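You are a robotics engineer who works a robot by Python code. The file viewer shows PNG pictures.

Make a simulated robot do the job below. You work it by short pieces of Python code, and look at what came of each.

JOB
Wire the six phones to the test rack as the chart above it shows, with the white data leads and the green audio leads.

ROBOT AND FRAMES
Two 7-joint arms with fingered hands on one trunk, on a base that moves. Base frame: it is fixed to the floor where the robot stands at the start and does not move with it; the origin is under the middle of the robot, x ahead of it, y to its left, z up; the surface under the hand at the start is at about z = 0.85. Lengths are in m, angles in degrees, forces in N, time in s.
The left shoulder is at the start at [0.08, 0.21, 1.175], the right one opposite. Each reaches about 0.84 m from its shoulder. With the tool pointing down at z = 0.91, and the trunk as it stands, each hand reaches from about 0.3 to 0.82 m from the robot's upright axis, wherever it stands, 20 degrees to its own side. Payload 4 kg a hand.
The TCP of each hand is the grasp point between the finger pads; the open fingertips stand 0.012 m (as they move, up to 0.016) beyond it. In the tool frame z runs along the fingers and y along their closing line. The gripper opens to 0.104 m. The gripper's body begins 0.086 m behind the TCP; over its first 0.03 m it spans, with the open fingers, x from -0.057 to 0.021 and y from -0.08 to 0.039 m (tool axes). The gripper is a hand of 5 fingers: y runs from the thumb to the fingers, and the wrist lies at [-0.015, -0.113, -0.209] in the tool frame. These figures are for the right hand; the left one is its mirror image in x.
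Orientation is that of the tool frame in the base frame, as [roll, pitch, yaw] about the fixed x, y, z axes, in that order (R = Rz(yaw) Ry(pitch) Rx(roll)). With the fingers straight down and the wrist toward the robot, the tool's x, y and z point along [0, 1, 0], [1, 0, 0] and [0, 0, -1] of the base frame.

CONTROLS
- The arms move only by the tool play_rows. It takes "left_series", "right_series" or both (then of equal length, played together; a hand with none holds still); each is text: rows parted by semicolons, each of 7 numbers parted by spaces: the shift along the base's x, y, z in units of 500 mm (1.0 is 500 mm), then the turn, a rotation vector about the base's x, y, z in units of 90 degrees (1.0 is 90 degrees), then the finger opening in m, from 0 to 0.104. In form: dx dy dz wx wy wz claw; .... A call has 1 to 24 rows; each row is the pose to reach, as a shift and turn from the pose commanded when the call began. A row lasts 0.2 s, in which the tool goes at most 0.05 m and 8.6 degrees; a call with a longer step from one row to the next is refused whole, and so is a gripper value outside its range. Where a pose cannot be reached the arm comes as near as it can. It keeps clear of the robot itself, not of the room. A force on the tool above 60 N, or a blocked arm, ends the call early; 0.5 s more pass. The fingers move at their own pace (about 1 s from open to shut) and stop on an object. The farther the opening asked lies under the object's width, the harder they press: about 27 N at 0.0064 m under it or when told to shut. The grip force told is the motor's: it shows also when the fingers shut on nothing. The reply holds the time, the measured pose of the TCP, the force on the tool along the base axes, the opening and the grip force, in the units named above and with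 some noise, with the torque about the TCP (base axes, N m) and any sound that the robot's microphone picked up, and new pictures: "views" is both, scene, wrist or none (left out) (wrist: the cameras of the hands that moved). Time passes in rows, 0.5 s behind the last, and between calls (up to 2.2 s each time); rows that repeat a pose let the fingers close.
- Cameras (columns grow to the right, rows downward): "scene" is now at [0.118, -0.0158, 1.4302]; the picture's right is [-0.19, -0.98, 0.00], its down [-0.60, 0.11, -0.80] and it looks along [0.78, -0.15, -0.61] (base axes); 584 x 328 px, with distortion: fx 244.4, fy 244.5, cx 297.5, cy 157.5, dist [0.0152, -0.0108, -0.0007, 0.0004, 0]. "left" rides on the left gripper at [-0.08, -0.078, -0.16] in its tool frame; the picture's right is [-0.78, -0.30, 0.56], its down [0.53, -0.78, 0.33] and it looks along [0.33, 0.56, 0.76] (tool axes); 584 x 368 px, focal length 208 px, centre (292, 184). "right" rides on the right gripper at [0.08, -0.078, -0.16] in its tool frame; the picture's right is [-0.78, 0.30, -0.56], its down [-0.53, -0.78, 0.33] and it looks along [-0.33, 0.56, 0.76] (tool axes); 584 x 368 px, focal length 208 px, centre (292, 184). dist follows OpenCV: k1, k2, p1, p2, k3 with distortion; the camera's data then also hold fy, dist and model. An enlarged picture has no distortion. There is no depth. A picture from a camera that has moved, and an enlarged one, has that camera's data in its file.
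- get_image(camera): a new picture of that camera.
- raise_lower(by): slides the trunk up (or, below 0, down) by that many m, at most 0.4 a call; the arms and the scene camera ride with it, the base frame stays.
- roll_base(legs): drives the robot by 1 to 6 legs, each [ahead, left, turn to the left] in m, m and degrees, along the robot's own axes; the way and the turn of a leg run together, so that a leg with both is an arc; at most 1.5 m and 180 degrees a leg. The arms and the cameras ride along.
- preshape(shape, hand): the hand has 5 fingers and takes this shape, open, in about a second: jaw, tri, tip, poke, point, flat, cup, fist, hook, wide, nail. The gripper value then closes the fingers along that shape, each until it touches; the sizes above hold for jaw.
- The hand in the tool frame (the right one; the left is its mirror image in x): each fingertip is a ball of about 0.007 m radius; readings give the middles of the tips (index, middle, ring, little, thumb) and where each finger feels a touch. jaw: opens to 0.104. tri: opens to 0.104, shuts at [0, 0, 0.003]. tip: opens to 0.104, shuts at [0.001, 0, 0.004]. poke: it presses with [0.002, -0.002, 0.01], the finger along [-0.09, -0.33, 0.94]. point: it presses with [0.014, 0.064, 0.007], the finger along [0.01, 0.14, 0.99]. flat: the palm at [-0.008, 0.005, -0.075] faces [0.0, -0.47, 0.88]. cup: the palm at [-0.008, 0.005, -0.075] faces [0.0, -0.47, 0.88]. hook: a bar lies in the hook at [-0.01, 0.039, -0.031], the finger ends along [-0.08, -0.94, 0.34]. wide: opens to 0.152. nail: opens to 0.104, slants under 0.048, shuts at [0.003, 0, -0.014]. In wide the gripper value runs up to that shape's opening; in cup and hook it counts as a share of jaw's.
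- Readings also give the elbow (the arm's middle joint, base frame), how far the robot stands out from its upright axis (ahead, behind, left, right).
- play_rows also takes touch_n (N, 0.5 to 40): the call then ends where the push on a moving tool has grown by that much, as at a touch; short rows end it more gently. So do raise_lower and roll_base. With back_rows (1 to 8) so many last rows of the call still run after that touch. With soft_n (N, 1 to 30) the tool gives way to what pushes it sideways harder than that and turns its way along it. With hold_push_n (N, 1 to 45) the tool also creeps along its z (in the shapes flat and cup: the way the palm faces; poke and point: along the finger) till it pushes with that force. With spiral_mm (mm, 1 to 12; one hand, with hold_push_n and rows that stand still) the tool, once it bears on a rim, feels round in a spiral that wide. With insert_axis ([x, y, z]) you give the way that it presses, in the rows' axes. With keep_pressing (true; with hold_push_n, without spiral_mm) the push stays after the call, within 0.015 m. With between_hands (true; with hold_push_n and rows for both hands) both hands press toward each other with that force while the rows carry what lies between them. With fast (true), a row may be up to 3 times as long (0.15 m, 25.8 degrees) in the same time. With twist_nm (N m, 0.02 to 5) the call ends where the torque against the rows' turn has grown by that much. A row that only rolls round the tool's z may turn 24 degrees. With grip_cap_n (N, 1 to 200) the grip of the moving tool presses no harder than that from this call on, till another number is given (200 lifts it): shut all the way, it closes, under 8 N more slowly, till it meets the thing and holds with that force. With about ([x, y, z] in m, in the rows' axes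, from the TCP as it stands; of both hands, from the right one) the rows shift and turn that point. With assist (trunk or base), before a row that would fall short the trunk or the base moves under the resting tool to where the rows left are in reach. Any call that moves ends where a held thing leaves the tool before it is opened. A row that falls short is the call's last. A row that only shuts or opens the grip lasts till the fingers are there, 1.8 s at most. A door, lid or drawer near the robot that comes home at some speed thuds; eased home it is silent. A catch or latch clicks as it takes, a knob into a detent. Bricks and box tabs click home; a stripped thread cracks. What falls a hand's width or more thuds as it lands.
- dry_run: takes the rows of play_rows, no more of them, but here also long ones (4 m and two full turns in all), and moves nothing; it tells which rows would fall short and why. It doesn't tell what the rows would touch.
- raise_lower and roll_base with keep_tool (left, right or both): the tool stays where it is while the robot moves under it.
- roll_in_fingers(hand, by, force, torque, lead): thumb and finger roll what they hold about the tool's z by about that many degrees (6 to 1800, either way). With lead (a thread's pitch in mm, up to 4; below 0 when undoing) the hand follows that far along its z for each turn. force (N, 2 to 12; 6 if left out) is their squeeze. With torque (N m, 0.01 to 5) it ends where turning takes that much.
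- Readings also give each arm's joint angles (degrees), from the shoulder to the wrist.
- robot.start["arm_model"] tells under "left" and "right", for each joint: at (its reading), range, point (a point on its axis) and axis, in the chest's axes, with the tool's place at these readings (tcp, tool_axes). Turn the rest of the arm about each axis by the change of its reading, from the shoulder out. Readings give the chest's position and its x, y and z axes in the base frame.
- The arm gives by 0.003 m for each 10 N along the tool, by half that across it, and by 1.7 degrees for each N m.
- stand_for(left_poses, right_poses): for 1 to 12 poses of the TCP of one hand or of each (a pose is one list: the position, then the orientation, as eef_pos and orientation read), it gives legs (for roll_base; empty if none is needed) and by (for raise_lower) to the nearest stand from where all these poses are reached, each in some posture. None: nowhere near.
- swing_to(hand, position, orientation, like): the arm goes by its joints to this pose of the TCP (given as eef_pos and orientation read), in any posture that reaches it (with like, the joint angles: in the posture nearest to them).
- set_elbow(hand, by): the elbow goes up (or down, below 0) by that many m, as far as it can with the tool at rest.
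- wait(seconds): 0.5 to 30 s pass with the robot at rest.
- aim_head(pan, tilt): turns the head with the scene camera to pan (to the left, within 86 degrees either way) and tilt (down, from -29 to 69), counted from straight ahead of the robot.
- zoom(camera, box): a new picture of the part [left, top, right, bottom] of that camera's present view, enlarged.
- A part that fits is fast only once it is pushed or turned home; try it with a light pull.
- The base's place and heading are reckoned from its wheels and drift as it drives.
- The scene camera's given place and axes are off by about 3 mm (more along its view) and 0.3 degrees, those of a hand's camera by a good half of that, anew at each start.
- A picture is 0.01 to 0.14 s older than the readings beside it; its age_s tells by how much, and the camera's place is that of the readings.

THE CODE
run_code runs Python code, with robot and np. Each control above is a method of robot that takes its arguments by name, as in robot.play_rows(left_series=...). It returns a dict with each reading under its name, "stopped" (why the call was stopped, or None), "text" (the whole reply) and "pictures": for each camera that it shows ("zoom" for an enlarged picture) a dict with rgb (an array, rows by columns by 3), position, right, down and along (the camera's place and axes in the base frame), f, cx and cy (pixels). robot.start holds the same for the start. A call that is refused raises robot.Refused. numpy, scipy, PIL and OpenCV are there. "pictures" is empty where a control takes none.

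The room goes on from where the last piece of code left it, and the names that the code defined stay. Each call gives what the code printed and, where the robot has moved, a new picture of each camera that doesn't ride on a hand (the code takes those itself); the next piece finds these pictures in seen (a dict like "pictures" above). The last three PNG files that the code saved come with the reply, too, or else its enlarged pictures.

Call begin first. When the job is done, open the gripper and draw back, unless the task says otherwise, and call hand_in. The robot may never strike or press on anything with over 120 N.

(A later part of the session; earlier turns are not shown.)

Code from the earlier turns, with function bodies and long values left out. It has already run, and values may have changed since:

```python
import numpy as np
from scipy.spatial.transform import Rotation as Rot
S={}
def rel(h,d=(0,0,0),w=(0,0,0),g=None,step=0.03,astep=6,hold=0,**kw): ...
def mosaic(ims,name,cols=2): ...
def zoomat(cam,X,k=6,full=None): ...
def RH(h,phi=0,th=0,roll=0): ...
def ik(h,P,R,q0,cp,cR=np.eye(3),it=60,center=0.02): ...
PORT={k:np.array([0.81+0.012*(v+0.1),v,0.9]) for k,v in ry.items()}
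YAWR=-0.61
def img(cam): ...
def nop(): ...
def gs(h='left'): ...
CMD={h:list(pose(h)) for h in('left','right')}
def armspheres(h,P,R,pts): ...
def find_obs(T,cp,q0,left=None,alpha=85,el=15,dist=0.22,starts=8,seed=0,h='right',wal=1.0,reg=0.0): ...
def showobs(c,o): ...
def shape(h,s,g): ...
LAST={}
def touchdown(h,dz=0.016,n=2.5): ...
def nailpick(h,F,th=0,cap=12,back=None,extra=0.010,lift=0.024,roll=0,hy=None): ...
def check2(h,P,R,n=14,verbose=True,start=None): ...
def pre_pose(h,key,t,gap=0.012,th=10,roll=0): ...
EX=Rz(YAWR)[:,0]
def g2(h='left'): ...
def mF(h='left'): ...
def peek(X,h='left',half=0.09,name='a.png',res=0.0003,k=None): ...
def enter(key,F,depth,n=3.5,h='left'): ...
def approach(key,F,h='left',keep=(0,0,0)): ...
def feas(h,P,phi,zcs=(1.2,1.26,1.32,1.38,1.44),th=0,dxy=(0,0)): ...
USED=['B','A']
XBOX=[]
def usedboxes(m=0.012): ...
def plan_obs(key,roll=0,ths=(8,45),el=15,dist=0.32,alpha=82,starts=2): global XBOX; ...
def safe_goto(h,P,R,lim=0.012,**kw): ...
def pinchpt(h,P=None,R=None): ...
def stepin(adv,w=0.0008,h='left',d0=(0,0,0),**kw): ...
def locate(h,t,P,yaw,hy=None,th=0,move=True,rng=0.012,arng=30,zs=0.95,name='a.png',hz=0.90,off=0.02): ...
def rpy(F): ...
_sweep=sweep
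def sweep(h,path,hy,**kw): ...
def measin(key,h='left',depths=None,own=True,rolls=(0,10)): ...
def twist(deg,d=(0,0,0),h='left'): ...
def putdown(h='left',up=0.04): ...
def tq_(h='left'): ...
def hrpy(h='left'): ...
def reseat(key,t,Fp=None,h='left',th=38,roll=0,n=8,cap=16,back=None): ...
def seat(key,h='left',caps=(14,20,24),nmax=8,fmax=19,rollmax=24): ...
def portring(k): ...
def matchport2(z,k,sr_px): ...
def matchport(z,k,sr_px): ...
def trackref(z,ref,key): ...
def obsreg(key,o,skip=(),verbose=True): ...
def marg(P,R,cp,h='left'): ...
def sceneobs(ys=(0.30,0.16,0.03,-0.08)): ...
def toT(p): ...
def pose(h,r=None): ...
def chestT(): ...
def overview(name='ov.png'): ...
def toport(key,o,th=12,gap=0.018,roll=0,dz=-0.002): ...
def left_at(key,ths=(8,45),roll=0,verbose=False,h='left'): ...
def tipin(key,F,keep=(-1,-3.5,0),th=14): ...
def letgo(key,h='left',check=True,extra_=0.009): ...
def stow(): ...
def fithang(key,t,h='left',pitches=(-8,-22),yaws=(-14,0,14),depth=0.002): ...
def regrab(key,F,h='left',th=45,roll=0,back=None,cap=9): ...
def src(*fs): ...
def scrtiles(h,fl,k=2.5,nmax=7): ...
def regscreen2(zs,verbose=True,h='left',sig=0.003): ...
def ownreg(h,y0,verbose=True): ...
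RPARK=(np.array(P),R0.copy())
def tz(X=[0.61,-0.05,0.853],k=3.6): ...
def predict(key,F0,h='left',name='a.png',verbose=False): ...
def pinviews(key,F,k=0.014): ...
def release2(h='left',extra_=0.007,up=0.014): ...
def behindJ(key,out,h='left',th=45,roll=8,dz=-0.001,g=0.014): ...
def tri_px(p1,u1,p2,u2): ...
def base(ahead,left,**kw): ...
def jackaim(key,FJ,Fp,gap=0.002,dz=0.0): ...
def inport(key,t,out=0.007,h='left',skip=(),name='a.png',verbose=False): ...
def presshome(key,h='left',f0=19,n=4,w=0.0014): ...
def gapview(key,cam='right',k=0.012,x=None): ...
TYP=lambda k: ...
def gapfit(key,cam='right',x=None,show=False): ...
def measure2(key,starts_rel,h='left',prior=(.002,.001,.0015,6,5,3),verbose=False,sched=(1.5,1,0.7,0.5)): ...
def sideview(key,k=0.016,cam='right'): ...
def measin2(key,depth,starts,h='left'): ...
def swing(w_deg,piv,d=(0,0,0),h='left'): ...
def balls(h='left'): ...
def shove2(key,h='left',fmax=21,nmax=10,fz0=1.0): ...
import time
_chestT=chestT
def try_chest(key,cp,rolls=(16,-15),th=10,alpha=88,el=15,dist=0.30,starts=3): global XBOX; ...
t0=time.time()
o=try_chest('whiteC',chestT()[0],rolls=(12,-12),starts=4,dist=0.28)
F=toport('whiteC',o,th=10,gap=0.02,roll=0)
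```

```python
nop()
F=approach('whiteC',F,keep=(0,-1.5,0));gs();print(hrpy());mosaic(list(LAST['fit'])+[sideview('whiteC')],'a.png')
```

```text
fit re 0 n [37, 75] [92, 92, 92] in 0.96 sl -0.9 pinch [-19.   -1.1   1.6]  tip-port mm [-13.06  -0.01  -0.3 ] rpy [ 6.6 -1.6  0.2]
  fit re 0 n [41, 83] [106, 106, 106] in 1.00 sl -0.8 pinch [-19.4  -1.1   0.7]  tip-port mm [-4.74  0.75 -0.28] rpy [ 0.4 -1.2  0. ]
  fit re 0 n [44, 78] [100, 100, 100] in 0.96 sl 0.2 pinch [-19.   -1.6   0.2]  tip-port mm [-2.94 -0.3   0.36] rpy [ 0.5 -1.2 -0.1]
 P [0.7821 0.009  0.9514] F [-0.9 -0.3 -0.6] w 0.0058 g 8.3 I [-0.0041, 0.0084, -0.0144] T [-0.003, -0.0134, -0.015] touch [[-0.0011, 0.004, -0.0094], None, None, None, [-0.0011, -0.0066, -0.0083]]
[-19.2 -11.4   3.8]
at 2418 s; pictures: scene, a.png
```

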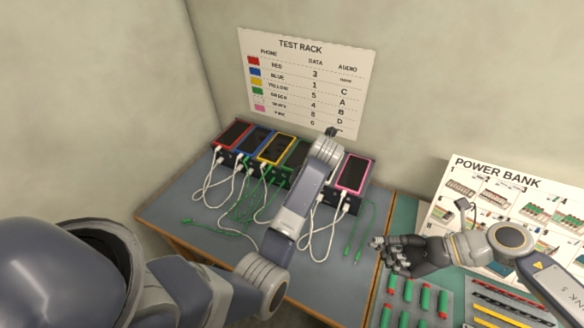

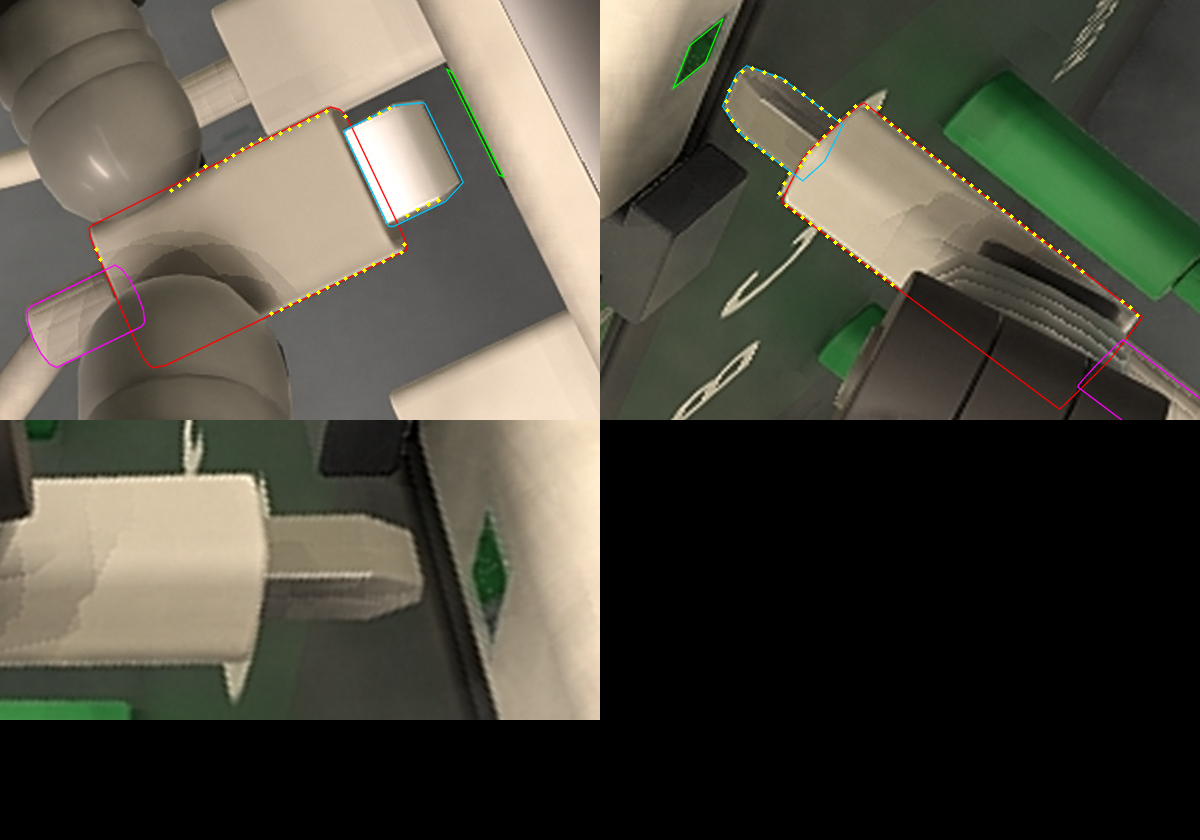

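```python
nop();key='whiteC'
r=enter(key,F,0.005,n=3);g2()
F=measin(key,rolls=(-3,4),depths=(0.001,0.0025));mosaic(list(LAST['fit'])+[sideview(key)],'a.png')
```

```text
push stopped in row 8 (left hand): the force on the tool changed  [] P [0.7877 0.0097 0.9517] F [-1.   0.3  0.2] w 0.0055 g 8.3 I [-0.0041, 0.0084, -0.0144] T [-0.0026, -0.0118, -0.0157] touch [[-0.0031, 0.0043, -0.0107], None, None, None, [-0.0027, -0.0066, -0.0088]]
 P [0.7877 0.0097 0.9517] F [-1.   0.3  0.2] T [-0.   -0.02  0.03] w 0.0055 g 8.3 tI [-0.0031, 0.0043, -0.0107] tT [-0.0027, -0.0066, -0.0088] 
  in n [32, 59] [78, 78, 78] sl -0.1 pinch [-16.1  -1.7   0.2]  tip-port mm [ 1.17 -0.44 -0.04] rpy [ 4.3 -0.4 -0.4]
at 2420 s; pictures: scene, a.png
```

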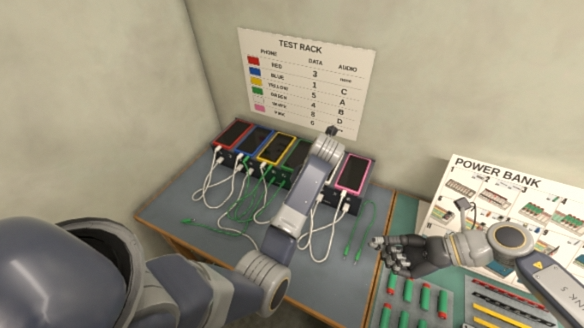

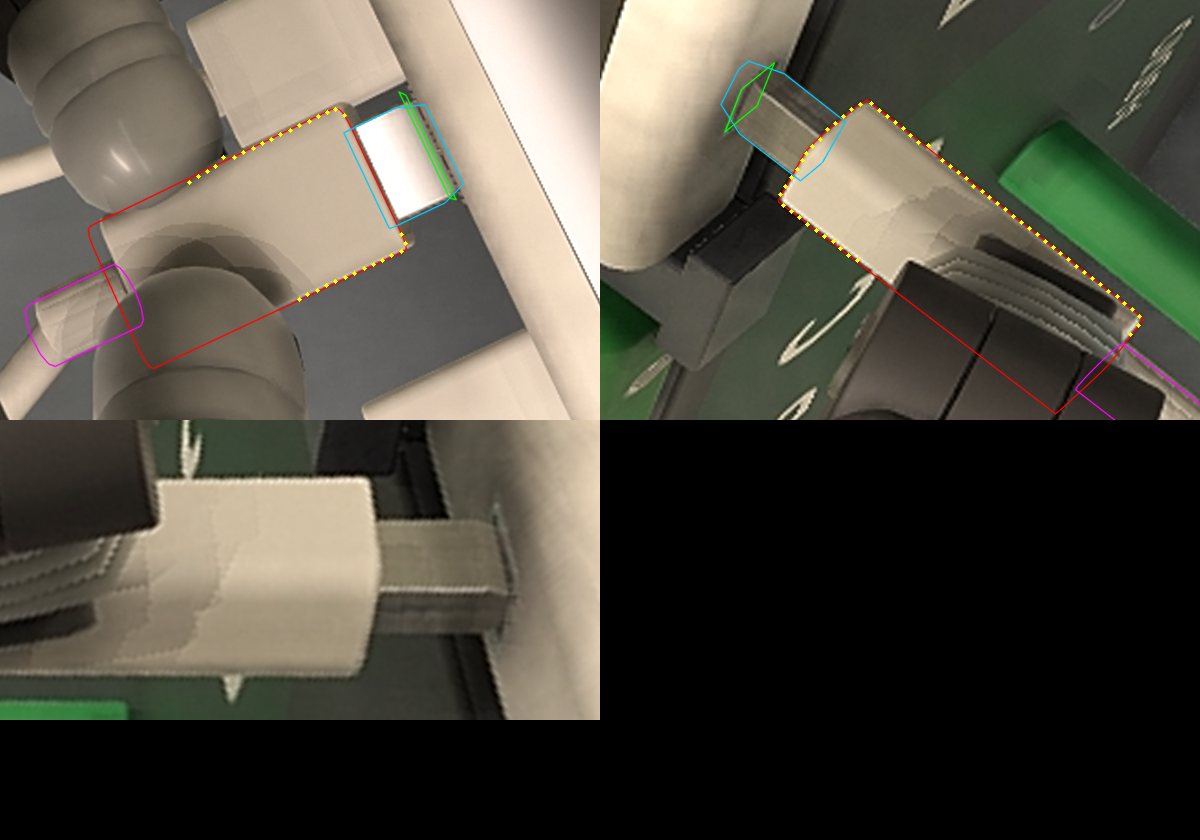

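```python
nop();key='whiteC';ims=[]
for cap in(13,18):
    r=stepin(0.0025,w=0.0007,grip_cap_n=cap);ims.append(sideview(key))
    if r.get('heard') or r['stopped']: break
gs()
F=measin(key,rolls=(-3,4),depths=(0.0015,0.003,0.005));mosaic(list(LAST['fit'])+ims,'a.png')
```

```text
F [-4.9  0.3  0.1] g 13.2 T [-0.0026, -0.0118, -0.0157]  
  F [-6.7  0.3  0.9] g 17.6 T [-0.0022, -0.0123, -0.0139]  
 P [0.7883 0.0082 0.9525] F [-6.7  0.3  0.9] w 0.0044 g 17.6 I [-0.0045, 0.0077, -0.0141] T [-0.0022, -0.0123, -0.0139] touch [[-0.0019, 0.004, -0.0115], None, None, None, [-0.0024, -0.0072, -0.0078]]
  in n [29, 62] [81, 81, 80] sl -0.4 pinch [-18.2  -2.    2.3]  tip-port mm [ 2.56 -0.28 -0.13] rpy [ 6.1 -2.   0. ]
at 2423 s; pictures: scene, a.png
```

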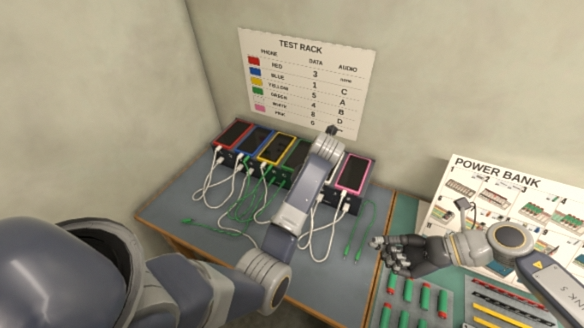

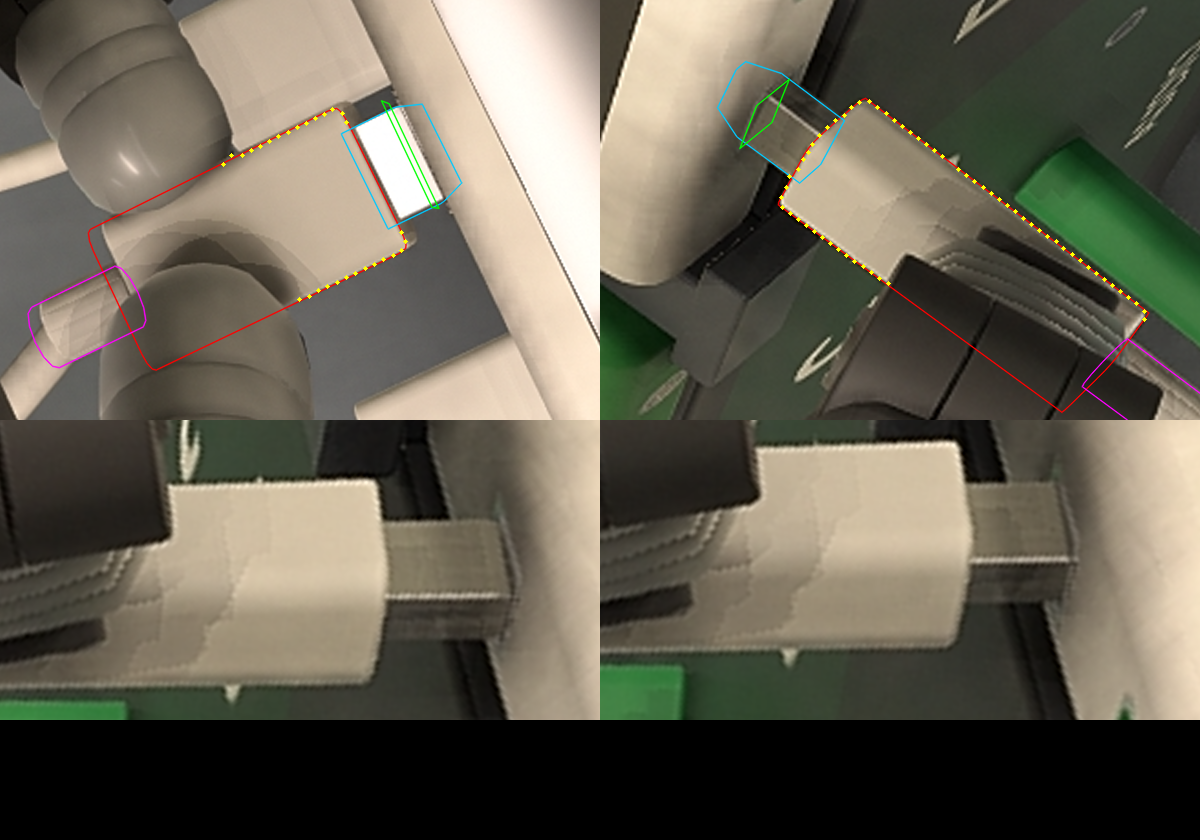

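```python
nop();key='whiteC';ims=[]
stepin(-0.001,w=0);twist(-5.5);ims.append(sideview(key))
r=stepin(0.0025,w=0.0007,grip_cap_n=20);ims.append(sideview(key));gs();print(hrpy())
F=measin(key,rolls=(-3,4),depths=(0.002,0.004,0.006));mosaic(list(LAST['fit'])+ims,'a.png')
```

```text
F [-6.8 -0.5  0.9] g 18.1 T [-0.0022, -0.0123, -0.0139]  
  twist F [-6.6 -0.  -0.2] 
  F [-9.2 -1.5  1.7] g 19.8 T [-0.0022, -0.0123, -0.0139]  
 P [0.7899 0.0077 0.9522] F [-9.2 -1.5  1.7] w 0.0038 g 19.8 I [-0.0045, 0.0077, -0.0141] T [-0.0022, -0.0123, -0.0139] touch [[-0.0025, 0.0037, -0.0111], None, None, None, [-0.0035, -0.0065, -0.0086]]
[-24.6 -11.    4.5]
  in n [30, 61] [81, 80, 79] sl -0.5 pinch [-16.7  -2.    1.7]  tip-port mm [ 3.49  0.07 -0.21] rpy [ 2.2 -2.7  0.1]
at 2427 s; pictures: scene, a.png
```

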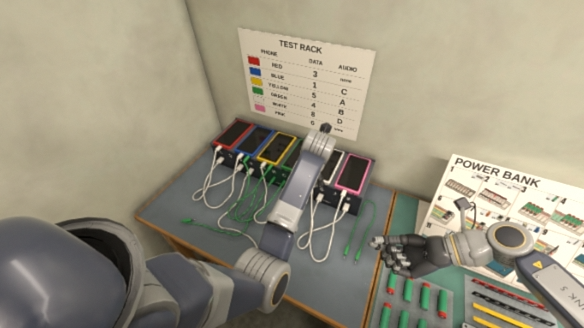

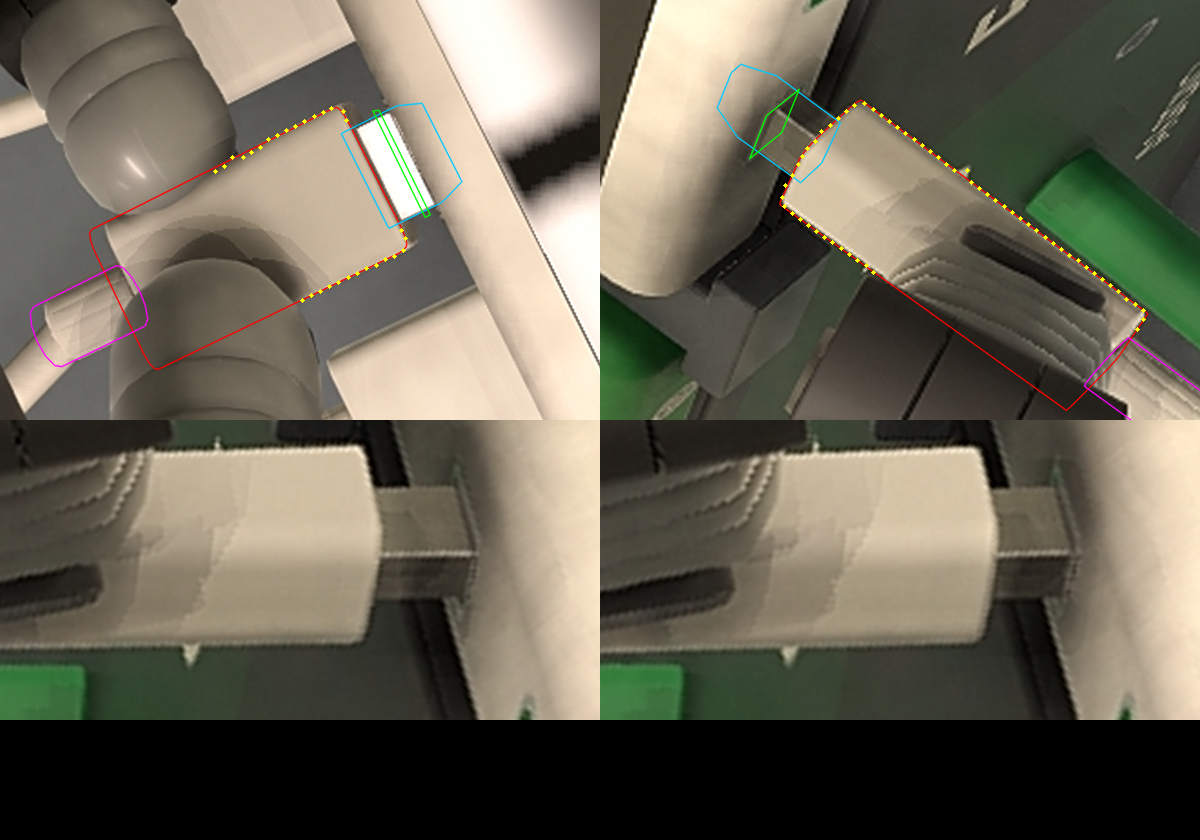

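```python
nop();key='whiteC';ims=[]
for i in range(3):
    r=stepin(0.0024,w=0.0007,d0=(0,-0.0003,0.0004) if i==0 else (0,0,0),grip_cap_n=22);ims.append(sideview(key))
    if r.get('heard') or r['stopped'] or -mF('left')[0]>16: break
gs();mosaic(ims,'a.png')
```

```text
>> ['heard: snap']
  F [-7.3 -0.8  0.4] g 21.7 T [-0.0022, -0.0123, -0.0139] snap 
 P [0.7933 0.0069 0.9517] F [-7.3 -0.8  0.4] w 0.0031 g 21.7 I [-0.0045, 0.0077, -0.0141] T [-0.0022, -0.0123, -0.0139] touch [[-0.0019, 0.0037, -0.0106], None, None, None, [-0.0023, -0.0064, -0.0076]]
at 2429 s; pictures: scene, a.png
```

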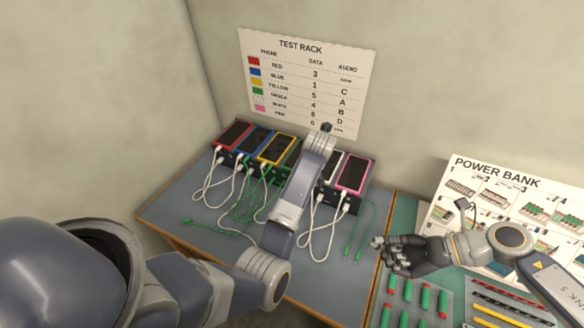

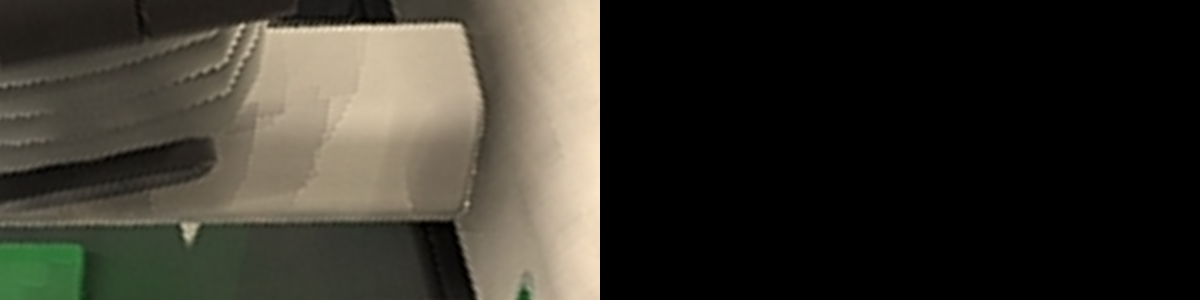

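```python
nop();key='whiteC'
r=stepin(0.002,w=0.0006);r=stepin(0.0012,w=0.0005);im0=sideview(key);gs()
Fp=letgo(key,check=False)
rel('left',(-0.02,0,0.02));im1=sideview(key)
mosaic([im0,im1,zoomat('left',PORT[key]-EX*0.01,6)['rgb'],gapview(key)],'a.png')
```

```text
F [-10.   -0.3   0.1] g 21.6 T [-0.0022, -0.0123, -0.0139]  
  F [-12.5  -0.7   1.4] g 22.1 T [-0.0022, -0.0123, -0.0139]  
 P [0.7938 0.0081 0.952 ] F [-12.5  -0.7   1.4] w 0.003 g 22.1 I [-0.0045, 0.0077, -0.0141] T [-0.0022, -0.0123, -0.0139] touch [[-0.0018, 0.0039, -0.011], None, None, None, [-0.0031, -0.0068, -0.0075]]
at 2438 s; pictures: scene, a.png
```

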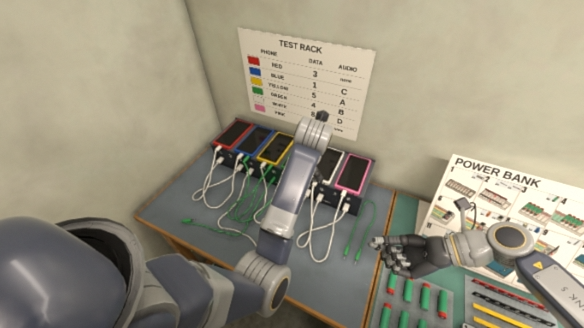

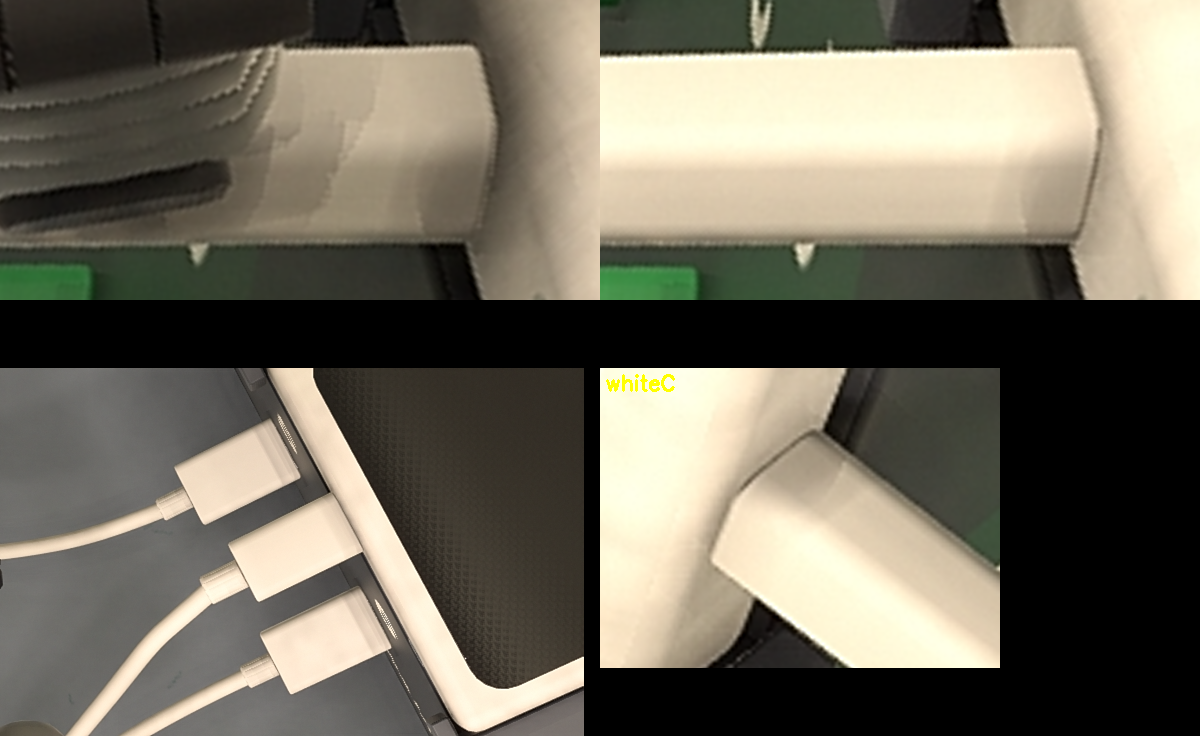

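```python
nop()
print(USED)
rel('left',(-0.03,0,0.02));stow()
safe_goto('right',(0.56,-0.38,1.08),RPARK[1]) if False else None
zs=overview()
mosaic([tz([0.70,-0.10,0.87],3.2),img('right')['rgb']],'a.png')
```

```text
['B', 'A', '1', '3', 'redC', '4', 'blueC', '8', 'pinkC', '6', 'blueJ', '5', 'C', 'yellowC', 'yellowJ', 'whiteC']
at 2443 s; pictures: scene, ov.png, a.png
```

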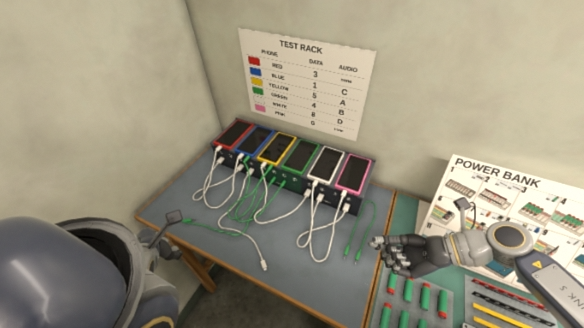

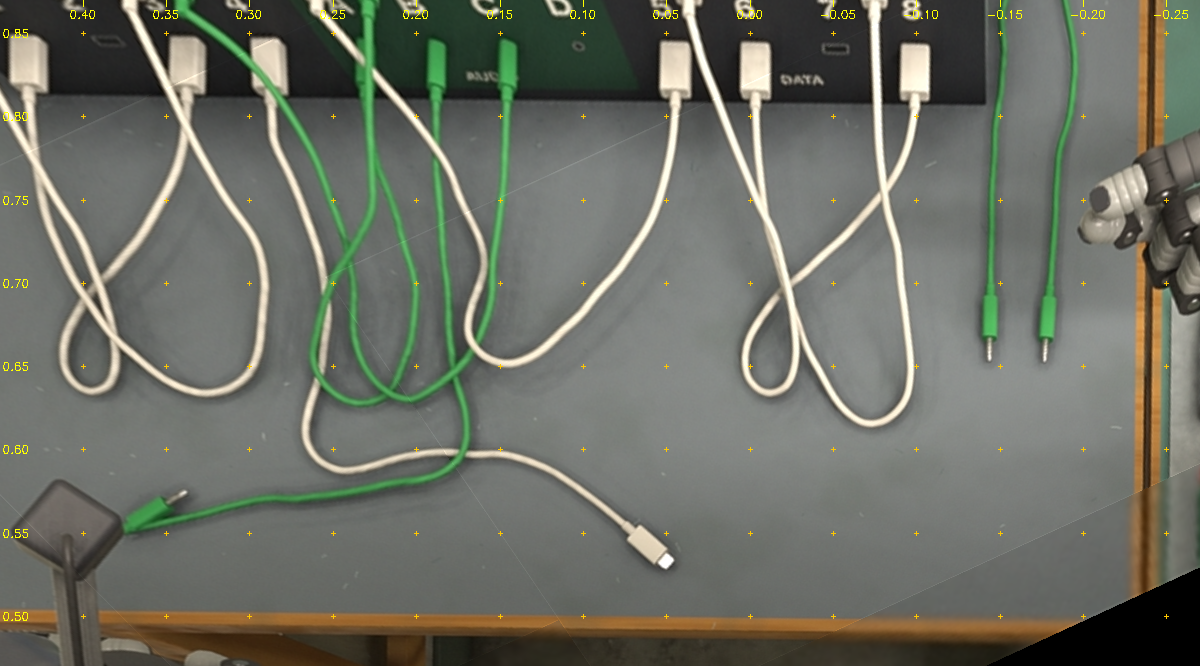

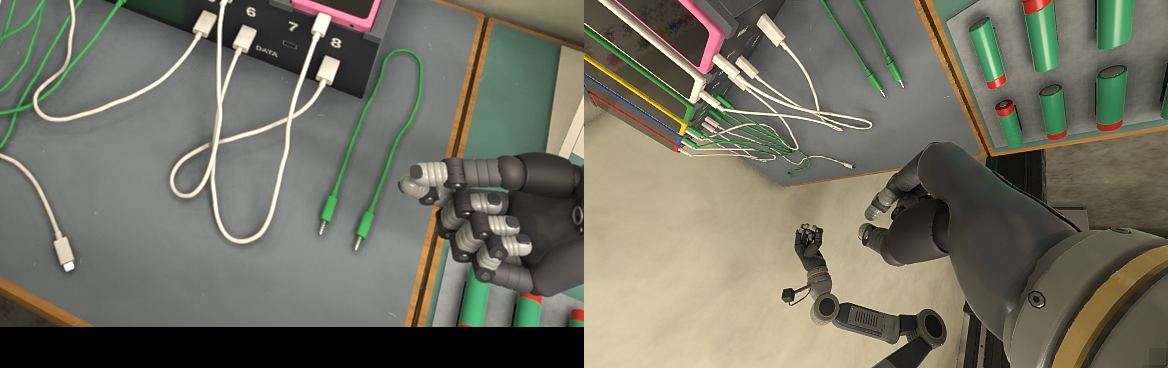

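```python
nop()
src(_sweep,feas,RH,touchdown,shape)
print(RPARK)
safe_goto('right',(0.56,-0.38,1.08),RPARK[1])
print(chestT()[0],S['left_joint angles'])
```

```text
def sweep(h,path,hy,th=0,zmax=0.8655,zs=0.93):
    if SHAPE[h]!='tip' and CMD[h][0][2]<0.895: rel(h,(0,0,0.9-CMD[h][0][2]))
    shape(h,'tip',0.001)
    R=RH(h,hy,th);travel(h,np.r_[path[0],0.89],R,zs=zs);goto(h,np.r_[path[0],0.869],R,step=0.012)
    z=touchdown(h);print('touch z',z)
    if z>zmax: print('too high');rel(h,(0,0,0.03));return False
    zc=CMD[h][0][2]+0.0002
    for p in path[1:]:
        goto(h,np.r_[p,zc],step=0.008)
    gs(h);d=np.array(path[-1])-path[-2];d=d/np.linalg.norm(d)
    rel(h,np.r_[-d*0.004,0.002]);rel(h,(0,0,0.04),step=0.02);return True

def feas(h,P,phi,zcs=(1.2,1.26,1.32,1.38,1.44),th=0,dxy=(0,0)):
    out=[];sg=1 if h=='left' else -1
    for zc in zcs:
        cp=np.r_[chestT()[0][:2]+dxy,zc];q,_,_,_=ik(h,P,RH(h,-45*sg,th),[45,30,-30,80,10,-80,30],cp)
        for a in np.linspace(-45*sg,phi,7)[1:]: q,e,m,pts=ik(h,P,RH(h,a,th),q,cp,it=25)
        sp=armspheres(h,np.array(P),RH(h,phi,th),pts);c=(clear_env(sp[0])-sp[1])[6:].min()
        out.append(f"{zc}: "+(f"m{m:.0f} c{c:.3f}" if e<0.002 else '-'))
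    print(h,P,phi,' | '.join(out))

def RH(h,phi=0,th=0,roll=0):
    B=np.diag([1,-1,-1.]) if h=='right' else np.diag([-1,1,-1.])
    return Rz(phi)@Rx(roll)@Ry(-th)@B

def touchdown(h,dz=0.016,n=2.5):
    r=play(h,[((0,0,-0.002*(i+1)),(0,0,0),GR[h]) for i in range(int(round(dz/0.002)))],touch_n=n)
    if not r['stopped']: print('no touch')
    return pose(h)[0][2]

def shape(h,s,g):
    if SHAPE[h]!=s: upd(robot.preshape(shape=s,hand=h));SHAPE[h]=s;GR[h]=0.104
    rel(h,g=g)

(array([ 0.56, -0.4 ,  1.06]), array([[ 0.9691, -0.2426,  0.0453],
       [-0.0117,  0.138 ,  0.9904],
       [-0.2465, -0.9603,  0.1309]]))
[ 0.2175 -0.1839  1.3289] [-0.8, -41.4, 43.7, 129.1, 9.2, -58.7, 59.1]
at 2445 s; pictures: scene
```

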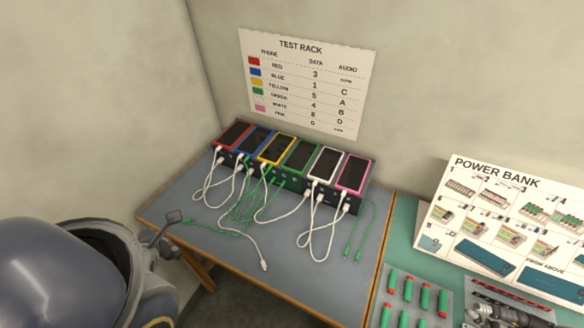

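```python
for hy in(-90,-150,-168,-182):
    for z in(0.843,0.93):
        feas('left',[0.684,-0.143,z],hy,zcs=(1.28,1.33,1.37,1.41,1.44))
for hy in(-168,-182):
    feas('left',[0.684,-0.143,0.843],hy,zcs=(1.28,1.33,1.37,1.41,1.44),dxy=(0,0.06))
```

```text
left [0.684, -0.143, 0.843] -90 1.28: m47 c0.048 | 1.33: m55 c0.048 | 1.37: m62 c0.048 | 1.41: m65 c0.048 | 1.44: m58 c0.048
left [0.684, -0.143, 0.93] -90 1.28: m32 c0.118 | 1.33: m40 c0.118 | 1.37: m47 c0.118 | 1.41: m54 c0.118 | 1.44: m59 c0.118
left [0.684, -0.143, 0.843] -150 1.28: m43 c0.048 | 1.33: m52 c0.048 | 1.37: m60 c0.048 | 1.41: m57 c0.048 | 1.44: m49 c0.048
left [0.684, -0.143, 0.93] -150 1.28: m26 c0.098 | 1.33: m36 c0.098 | 1.37: m44 c0.098 | 1.41: m51 c0.098 | 1.44: m56 c0.098
left [0.684, -0.143, 0.843] -168 1.28: m37 c0.048 | 1.33: m45 c0.048 | 1.37: m53 c0.048 | 1.41: m49 c0.048 | 1.44: m40 c0.048
left [0.684, -0.143, 0.93] -168 1.28: m21 c0.092 | 1.33: m30 c0.092 | 1.37: m37 c0.092 | 1.41: m44 c0.092 | 1.44: m50 c0.092
left [0.684, -0.143, 0.843] -182 1.28: m32 c0.048 | 1.33: m41 c0.048 | 1.37: m48 c0.048 | 1.41: m40 c0.048 | 1.44: m30 c0.048
left [0.684, -0.143, 0.93] -182 1.28: m18 c0.087 | 1.33: m26 c0.087 | 1.37: m33 c0.087 | 1.41: m40 c0.087 | 1.44: m45 c0.087
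left [0.684, -0.143, 0.843] -168 1.28: m42 c0.048 | 1.33: m52 c0.048 | 1.37: m55 c0.048 | 1.41: m45 c0.048 | 1.44: m36 c0.048
left [0.684, -0.143, 0.843] -182 1.28: m38 c0.048 | 1.33: m47 c0.048 | 1.37: m47 c0.048 | 1.41: m36 c0.048 | 1.44: m25 c0.048
at 2445 s; pictures: none, as the robot has not moved
```

```python
nop()
rel('left',g=0.008,grip_cap_n=4);shape('left','tip',0.001)
safe_goto('left',(0.58,0.10,1.03),RH('left',-45,5))
safe_goto('left',(0.66,-0.14,1.0),RH('left',-90,0))
safe_goto('left',(0.675,-0.16,0.905),RH('left',-100,0),hold=1);gs()
Fa=locate('left','J',[0.668,-0.143],178,move=False,name=None);ia=LAST['loc']
Fb=locate('left','J',[0.668,-0.178],178,move=False,name=None);mosaic(ia+LAST['loc'],'a.png')
```

```text
P [ 0.6717 -0.1612  0.9044] F [-0.4  0.4  0. ] w 0.0001 g 4.5 I [-0.0019, 0.0045, 0.0043] T [0.0009, -0.0068, 0.0031] touch [None, None, None, None, None]
loc [ 0.6683 -0.1438  0.854 ] 179.1 [28, 39, 39, 30, 23] [ -3.9   0.  179.1]
loc [ 0.6678 -0.1777  0.854 ] 176.1 [73, 73, 58, 47, 72] [ -0.1  -1.1 176.1]
at 2459 s; pictures: scene, a.png
```

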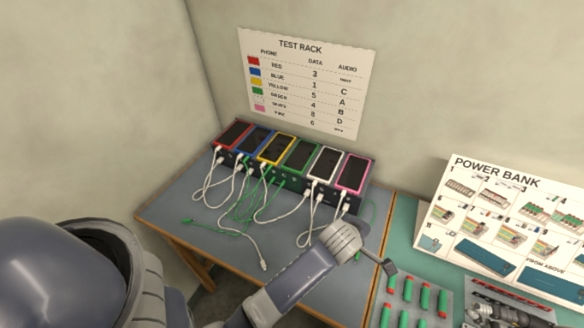

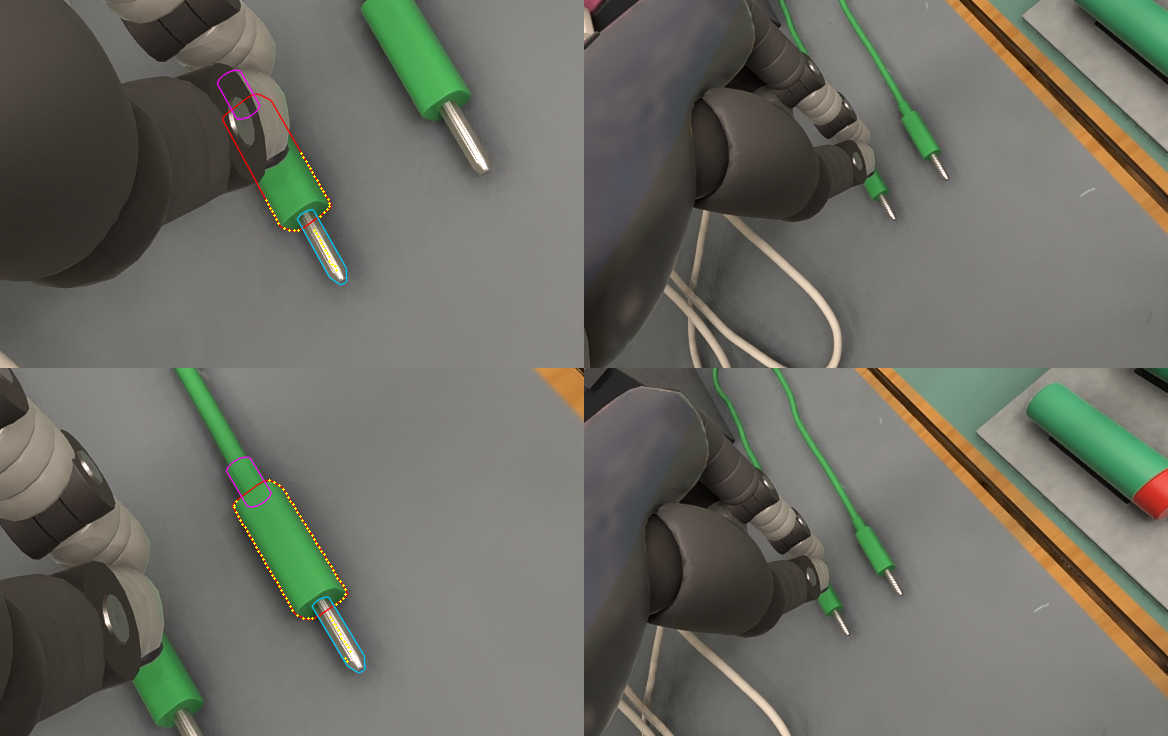

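```python
nop()
ok=sweep('left',[(0.683,-0.1605),(0.683,-0.184)],-90,zs=0.90);print(ok)
im=peek([0.69,-0.165],half=0.07,name=None);mosaic([im,img('left')['rgb']],'a.png')
```

```text
touch z 0.8621
 P [ 0.6822 -0.1831  0.8628] F [ 0.7 -0.3 -0.9] w 0.0 g 4.3 I [-0.0024, 0.004, 0.0037] T [-0.0002, -0.0055, 0.0028] touch [None, None, None, None, None]
True
at 2467 s; pictures: scene, a.png
```

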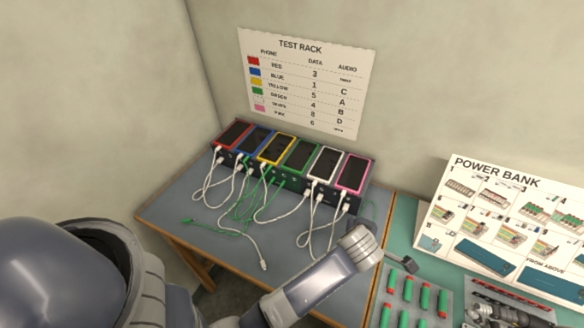

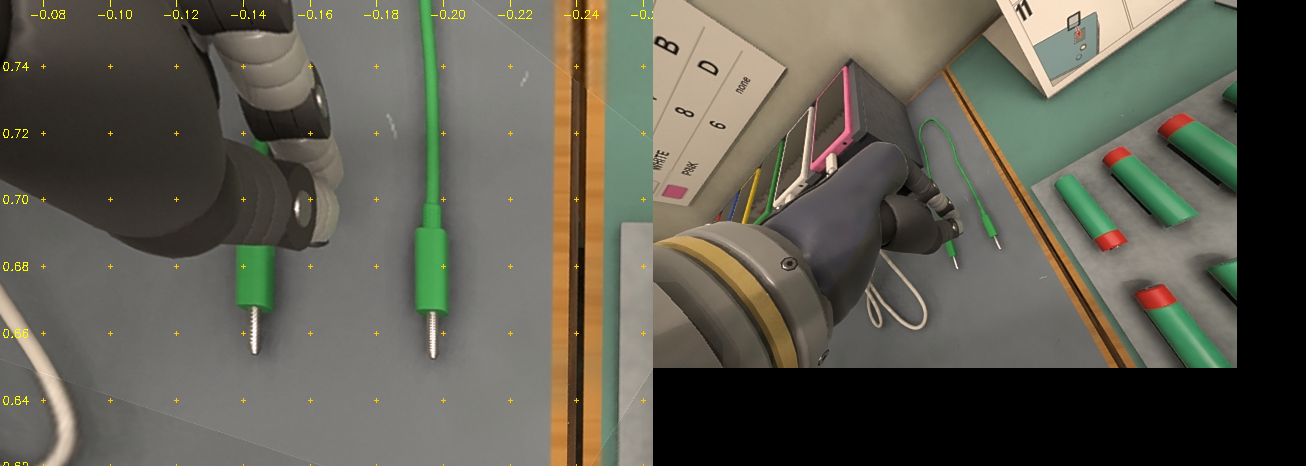

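```python
nop()
rel('left',(0,0,0.02));shape('left','nail',0.019)
safe_goto('left',(0.68,-0.175,0.925),RH('left',-135,0))
safe_goto('left',(0.685,-0.165,0.905),RH('left',-172,0),hold=1);gs()
F=locate('left','J',[0.668,-0.1438],179,move=False,name=None)
mosaic(LAST['loc']+[img('right')['rgb'],zoomat('right',[0.69,-0.12,0.89],3)['rgb']],'a.png')
```

```text
P [ 0.6843 -0.1657  0.9048] F [-0.3  0.8 -0.6] w 0.0191 g 0.0 I [-0.0029, 0.0167, -0.0138] T [-0.0021, -0.0168, -0.0152] touch [None, None, None, None, None]
loc [ 0.6659 -0.1441  0.854 ] 179.2 [72, 72, 70, 48, 73] [ -2.7  -0.6 179.2]
at 2476 s; pictures: scene, a.png
```

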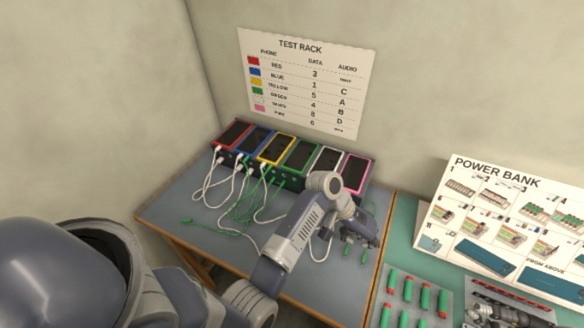

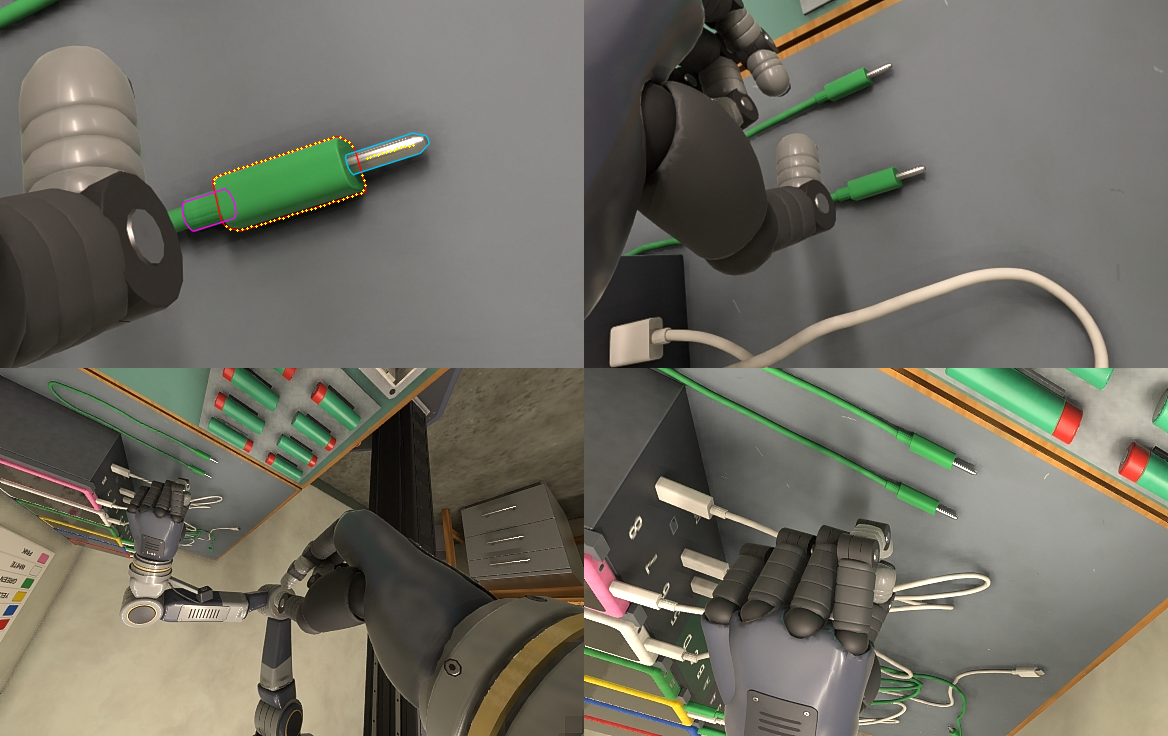

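```python
nop()
F['P'][0]+=0.001
ok=nailpick('left',F,cap=7,back=0.0155,hy=-176);print(ok)
mosaic(LAST['pk']+[img('left')['rgb'],zoomat('right',[0.69,-0.12,0.89],3)['rgb']],'a.png')
```

```text
P [ 0.6859 -0.144   0.8442] F [-0.4 -0.6  0.3] w 0.0192 g 0.0 I [-0.0029, 0.0167, -0.0138] T [-0.0021, -0.0168, -0.0152] touch [None, None, None, None, None]
 P [ 0.6829 -0.1456  0.8433] F [ 0.1 -1.4  3.4] w 0.0053 g 4.7 I [-0.0044, 0.0078, -0.0132] T [-0.0033, -0.0116, -0.015] touch [[-0.004, 0.0072, -0.0081], None, None, None, [-0.0033, -0.0054, -0.0128]]
 P [ 0.6839 -0.1435  0.8656] F [-0.1 -0.3  0.8] w 0.0042 g 4.9 I [-0.0043, 0.0086, -0.013] T [-0.0033, -0.0116, -0.015] touch [[-0.0022, 0.0025, -0.0111], None, None, None, [-0.003, -0.0061, -0.0137]]
 P [ 0.6839 -0.1434  0.8655] F [-0.4  0.1  0. ] w 0.0035 g 6.9 I [-0.0043, 0.0086, -0.013] T [-0.0015, -0.0109, -0.015] touch [[-0.0019, 0.0023, -0.0113], None, None, None, [-0.003, -0.0059, -0.0131]]
True
at 2485 s; pictures: scene, a.png
```

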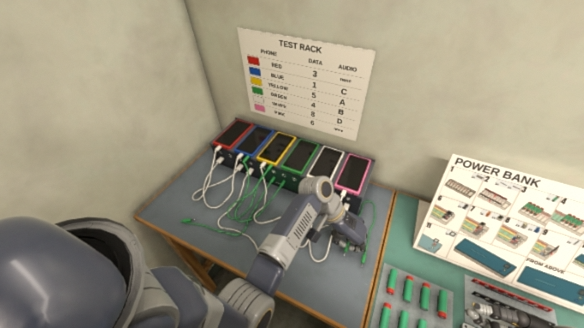

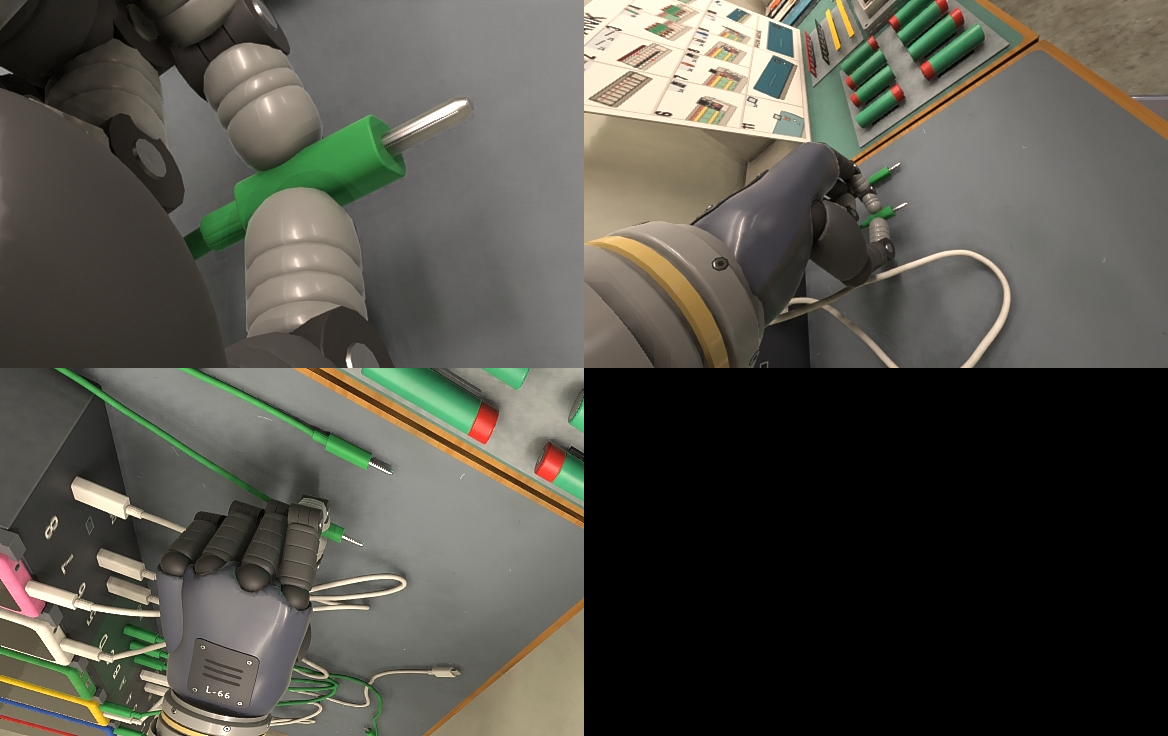

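```python
nop();ims=[]
for P,hy in(((0.66,-0.148,0.885),-172),((0.62,-0.145,0.90),-160),((0.585,-0.13,0.92),-140)):
    safe_goto('left',P,RH('left',hy,0),step=0.012,hold=1);gs()
    if S['stopped']: break
mosaic([tz([0.70,-0.12,0.87],3),img('left')['rgb'],zoomat('right',[0.70,-0.14,0.87],2)['rgb'],zoomat('left',pinchpt('left'),4)['rgb']],'a.png')
```

```text
P [ 0.6609 -0.1456  0.8834] F [-0.1 -0.4  0. ] w 0.0035 g 6.9 I [-0.0043, 0.0086, -0.013] T [-0.0015, -0.0109, -0.015] touch [[-0.0024, 0.0025, -0.0115], None, None, None, [-0.0036, -0.0056, -0.013]]
 P [ 0.6218 -0.1433  0.8979] F [-0.5 -0.8  0. ] w 0.0034 g 7.3 I [-0.0043, 0.0086, -0.013] T [-0.0015, -0.0109, -0.015] touch [[-0.0023, 0.0022, -0.0112], None, None, None, [-0.0033, -0.0059, -0.0124]]
 P [ 0.5855 -0.1292  0.9194] F [-0.6  0.1 -0.4] w 0.0034 g 7.7 I [-0.0043, 0.0086, -0.013] T [-0.0015, -0.0109, -0.015] touch [[-0.0018, 0.0025, -0.0104], None, None, None, [-0.0033, -0.006, -0.013]]
at 2489 s; pictures: scene, a.png
```

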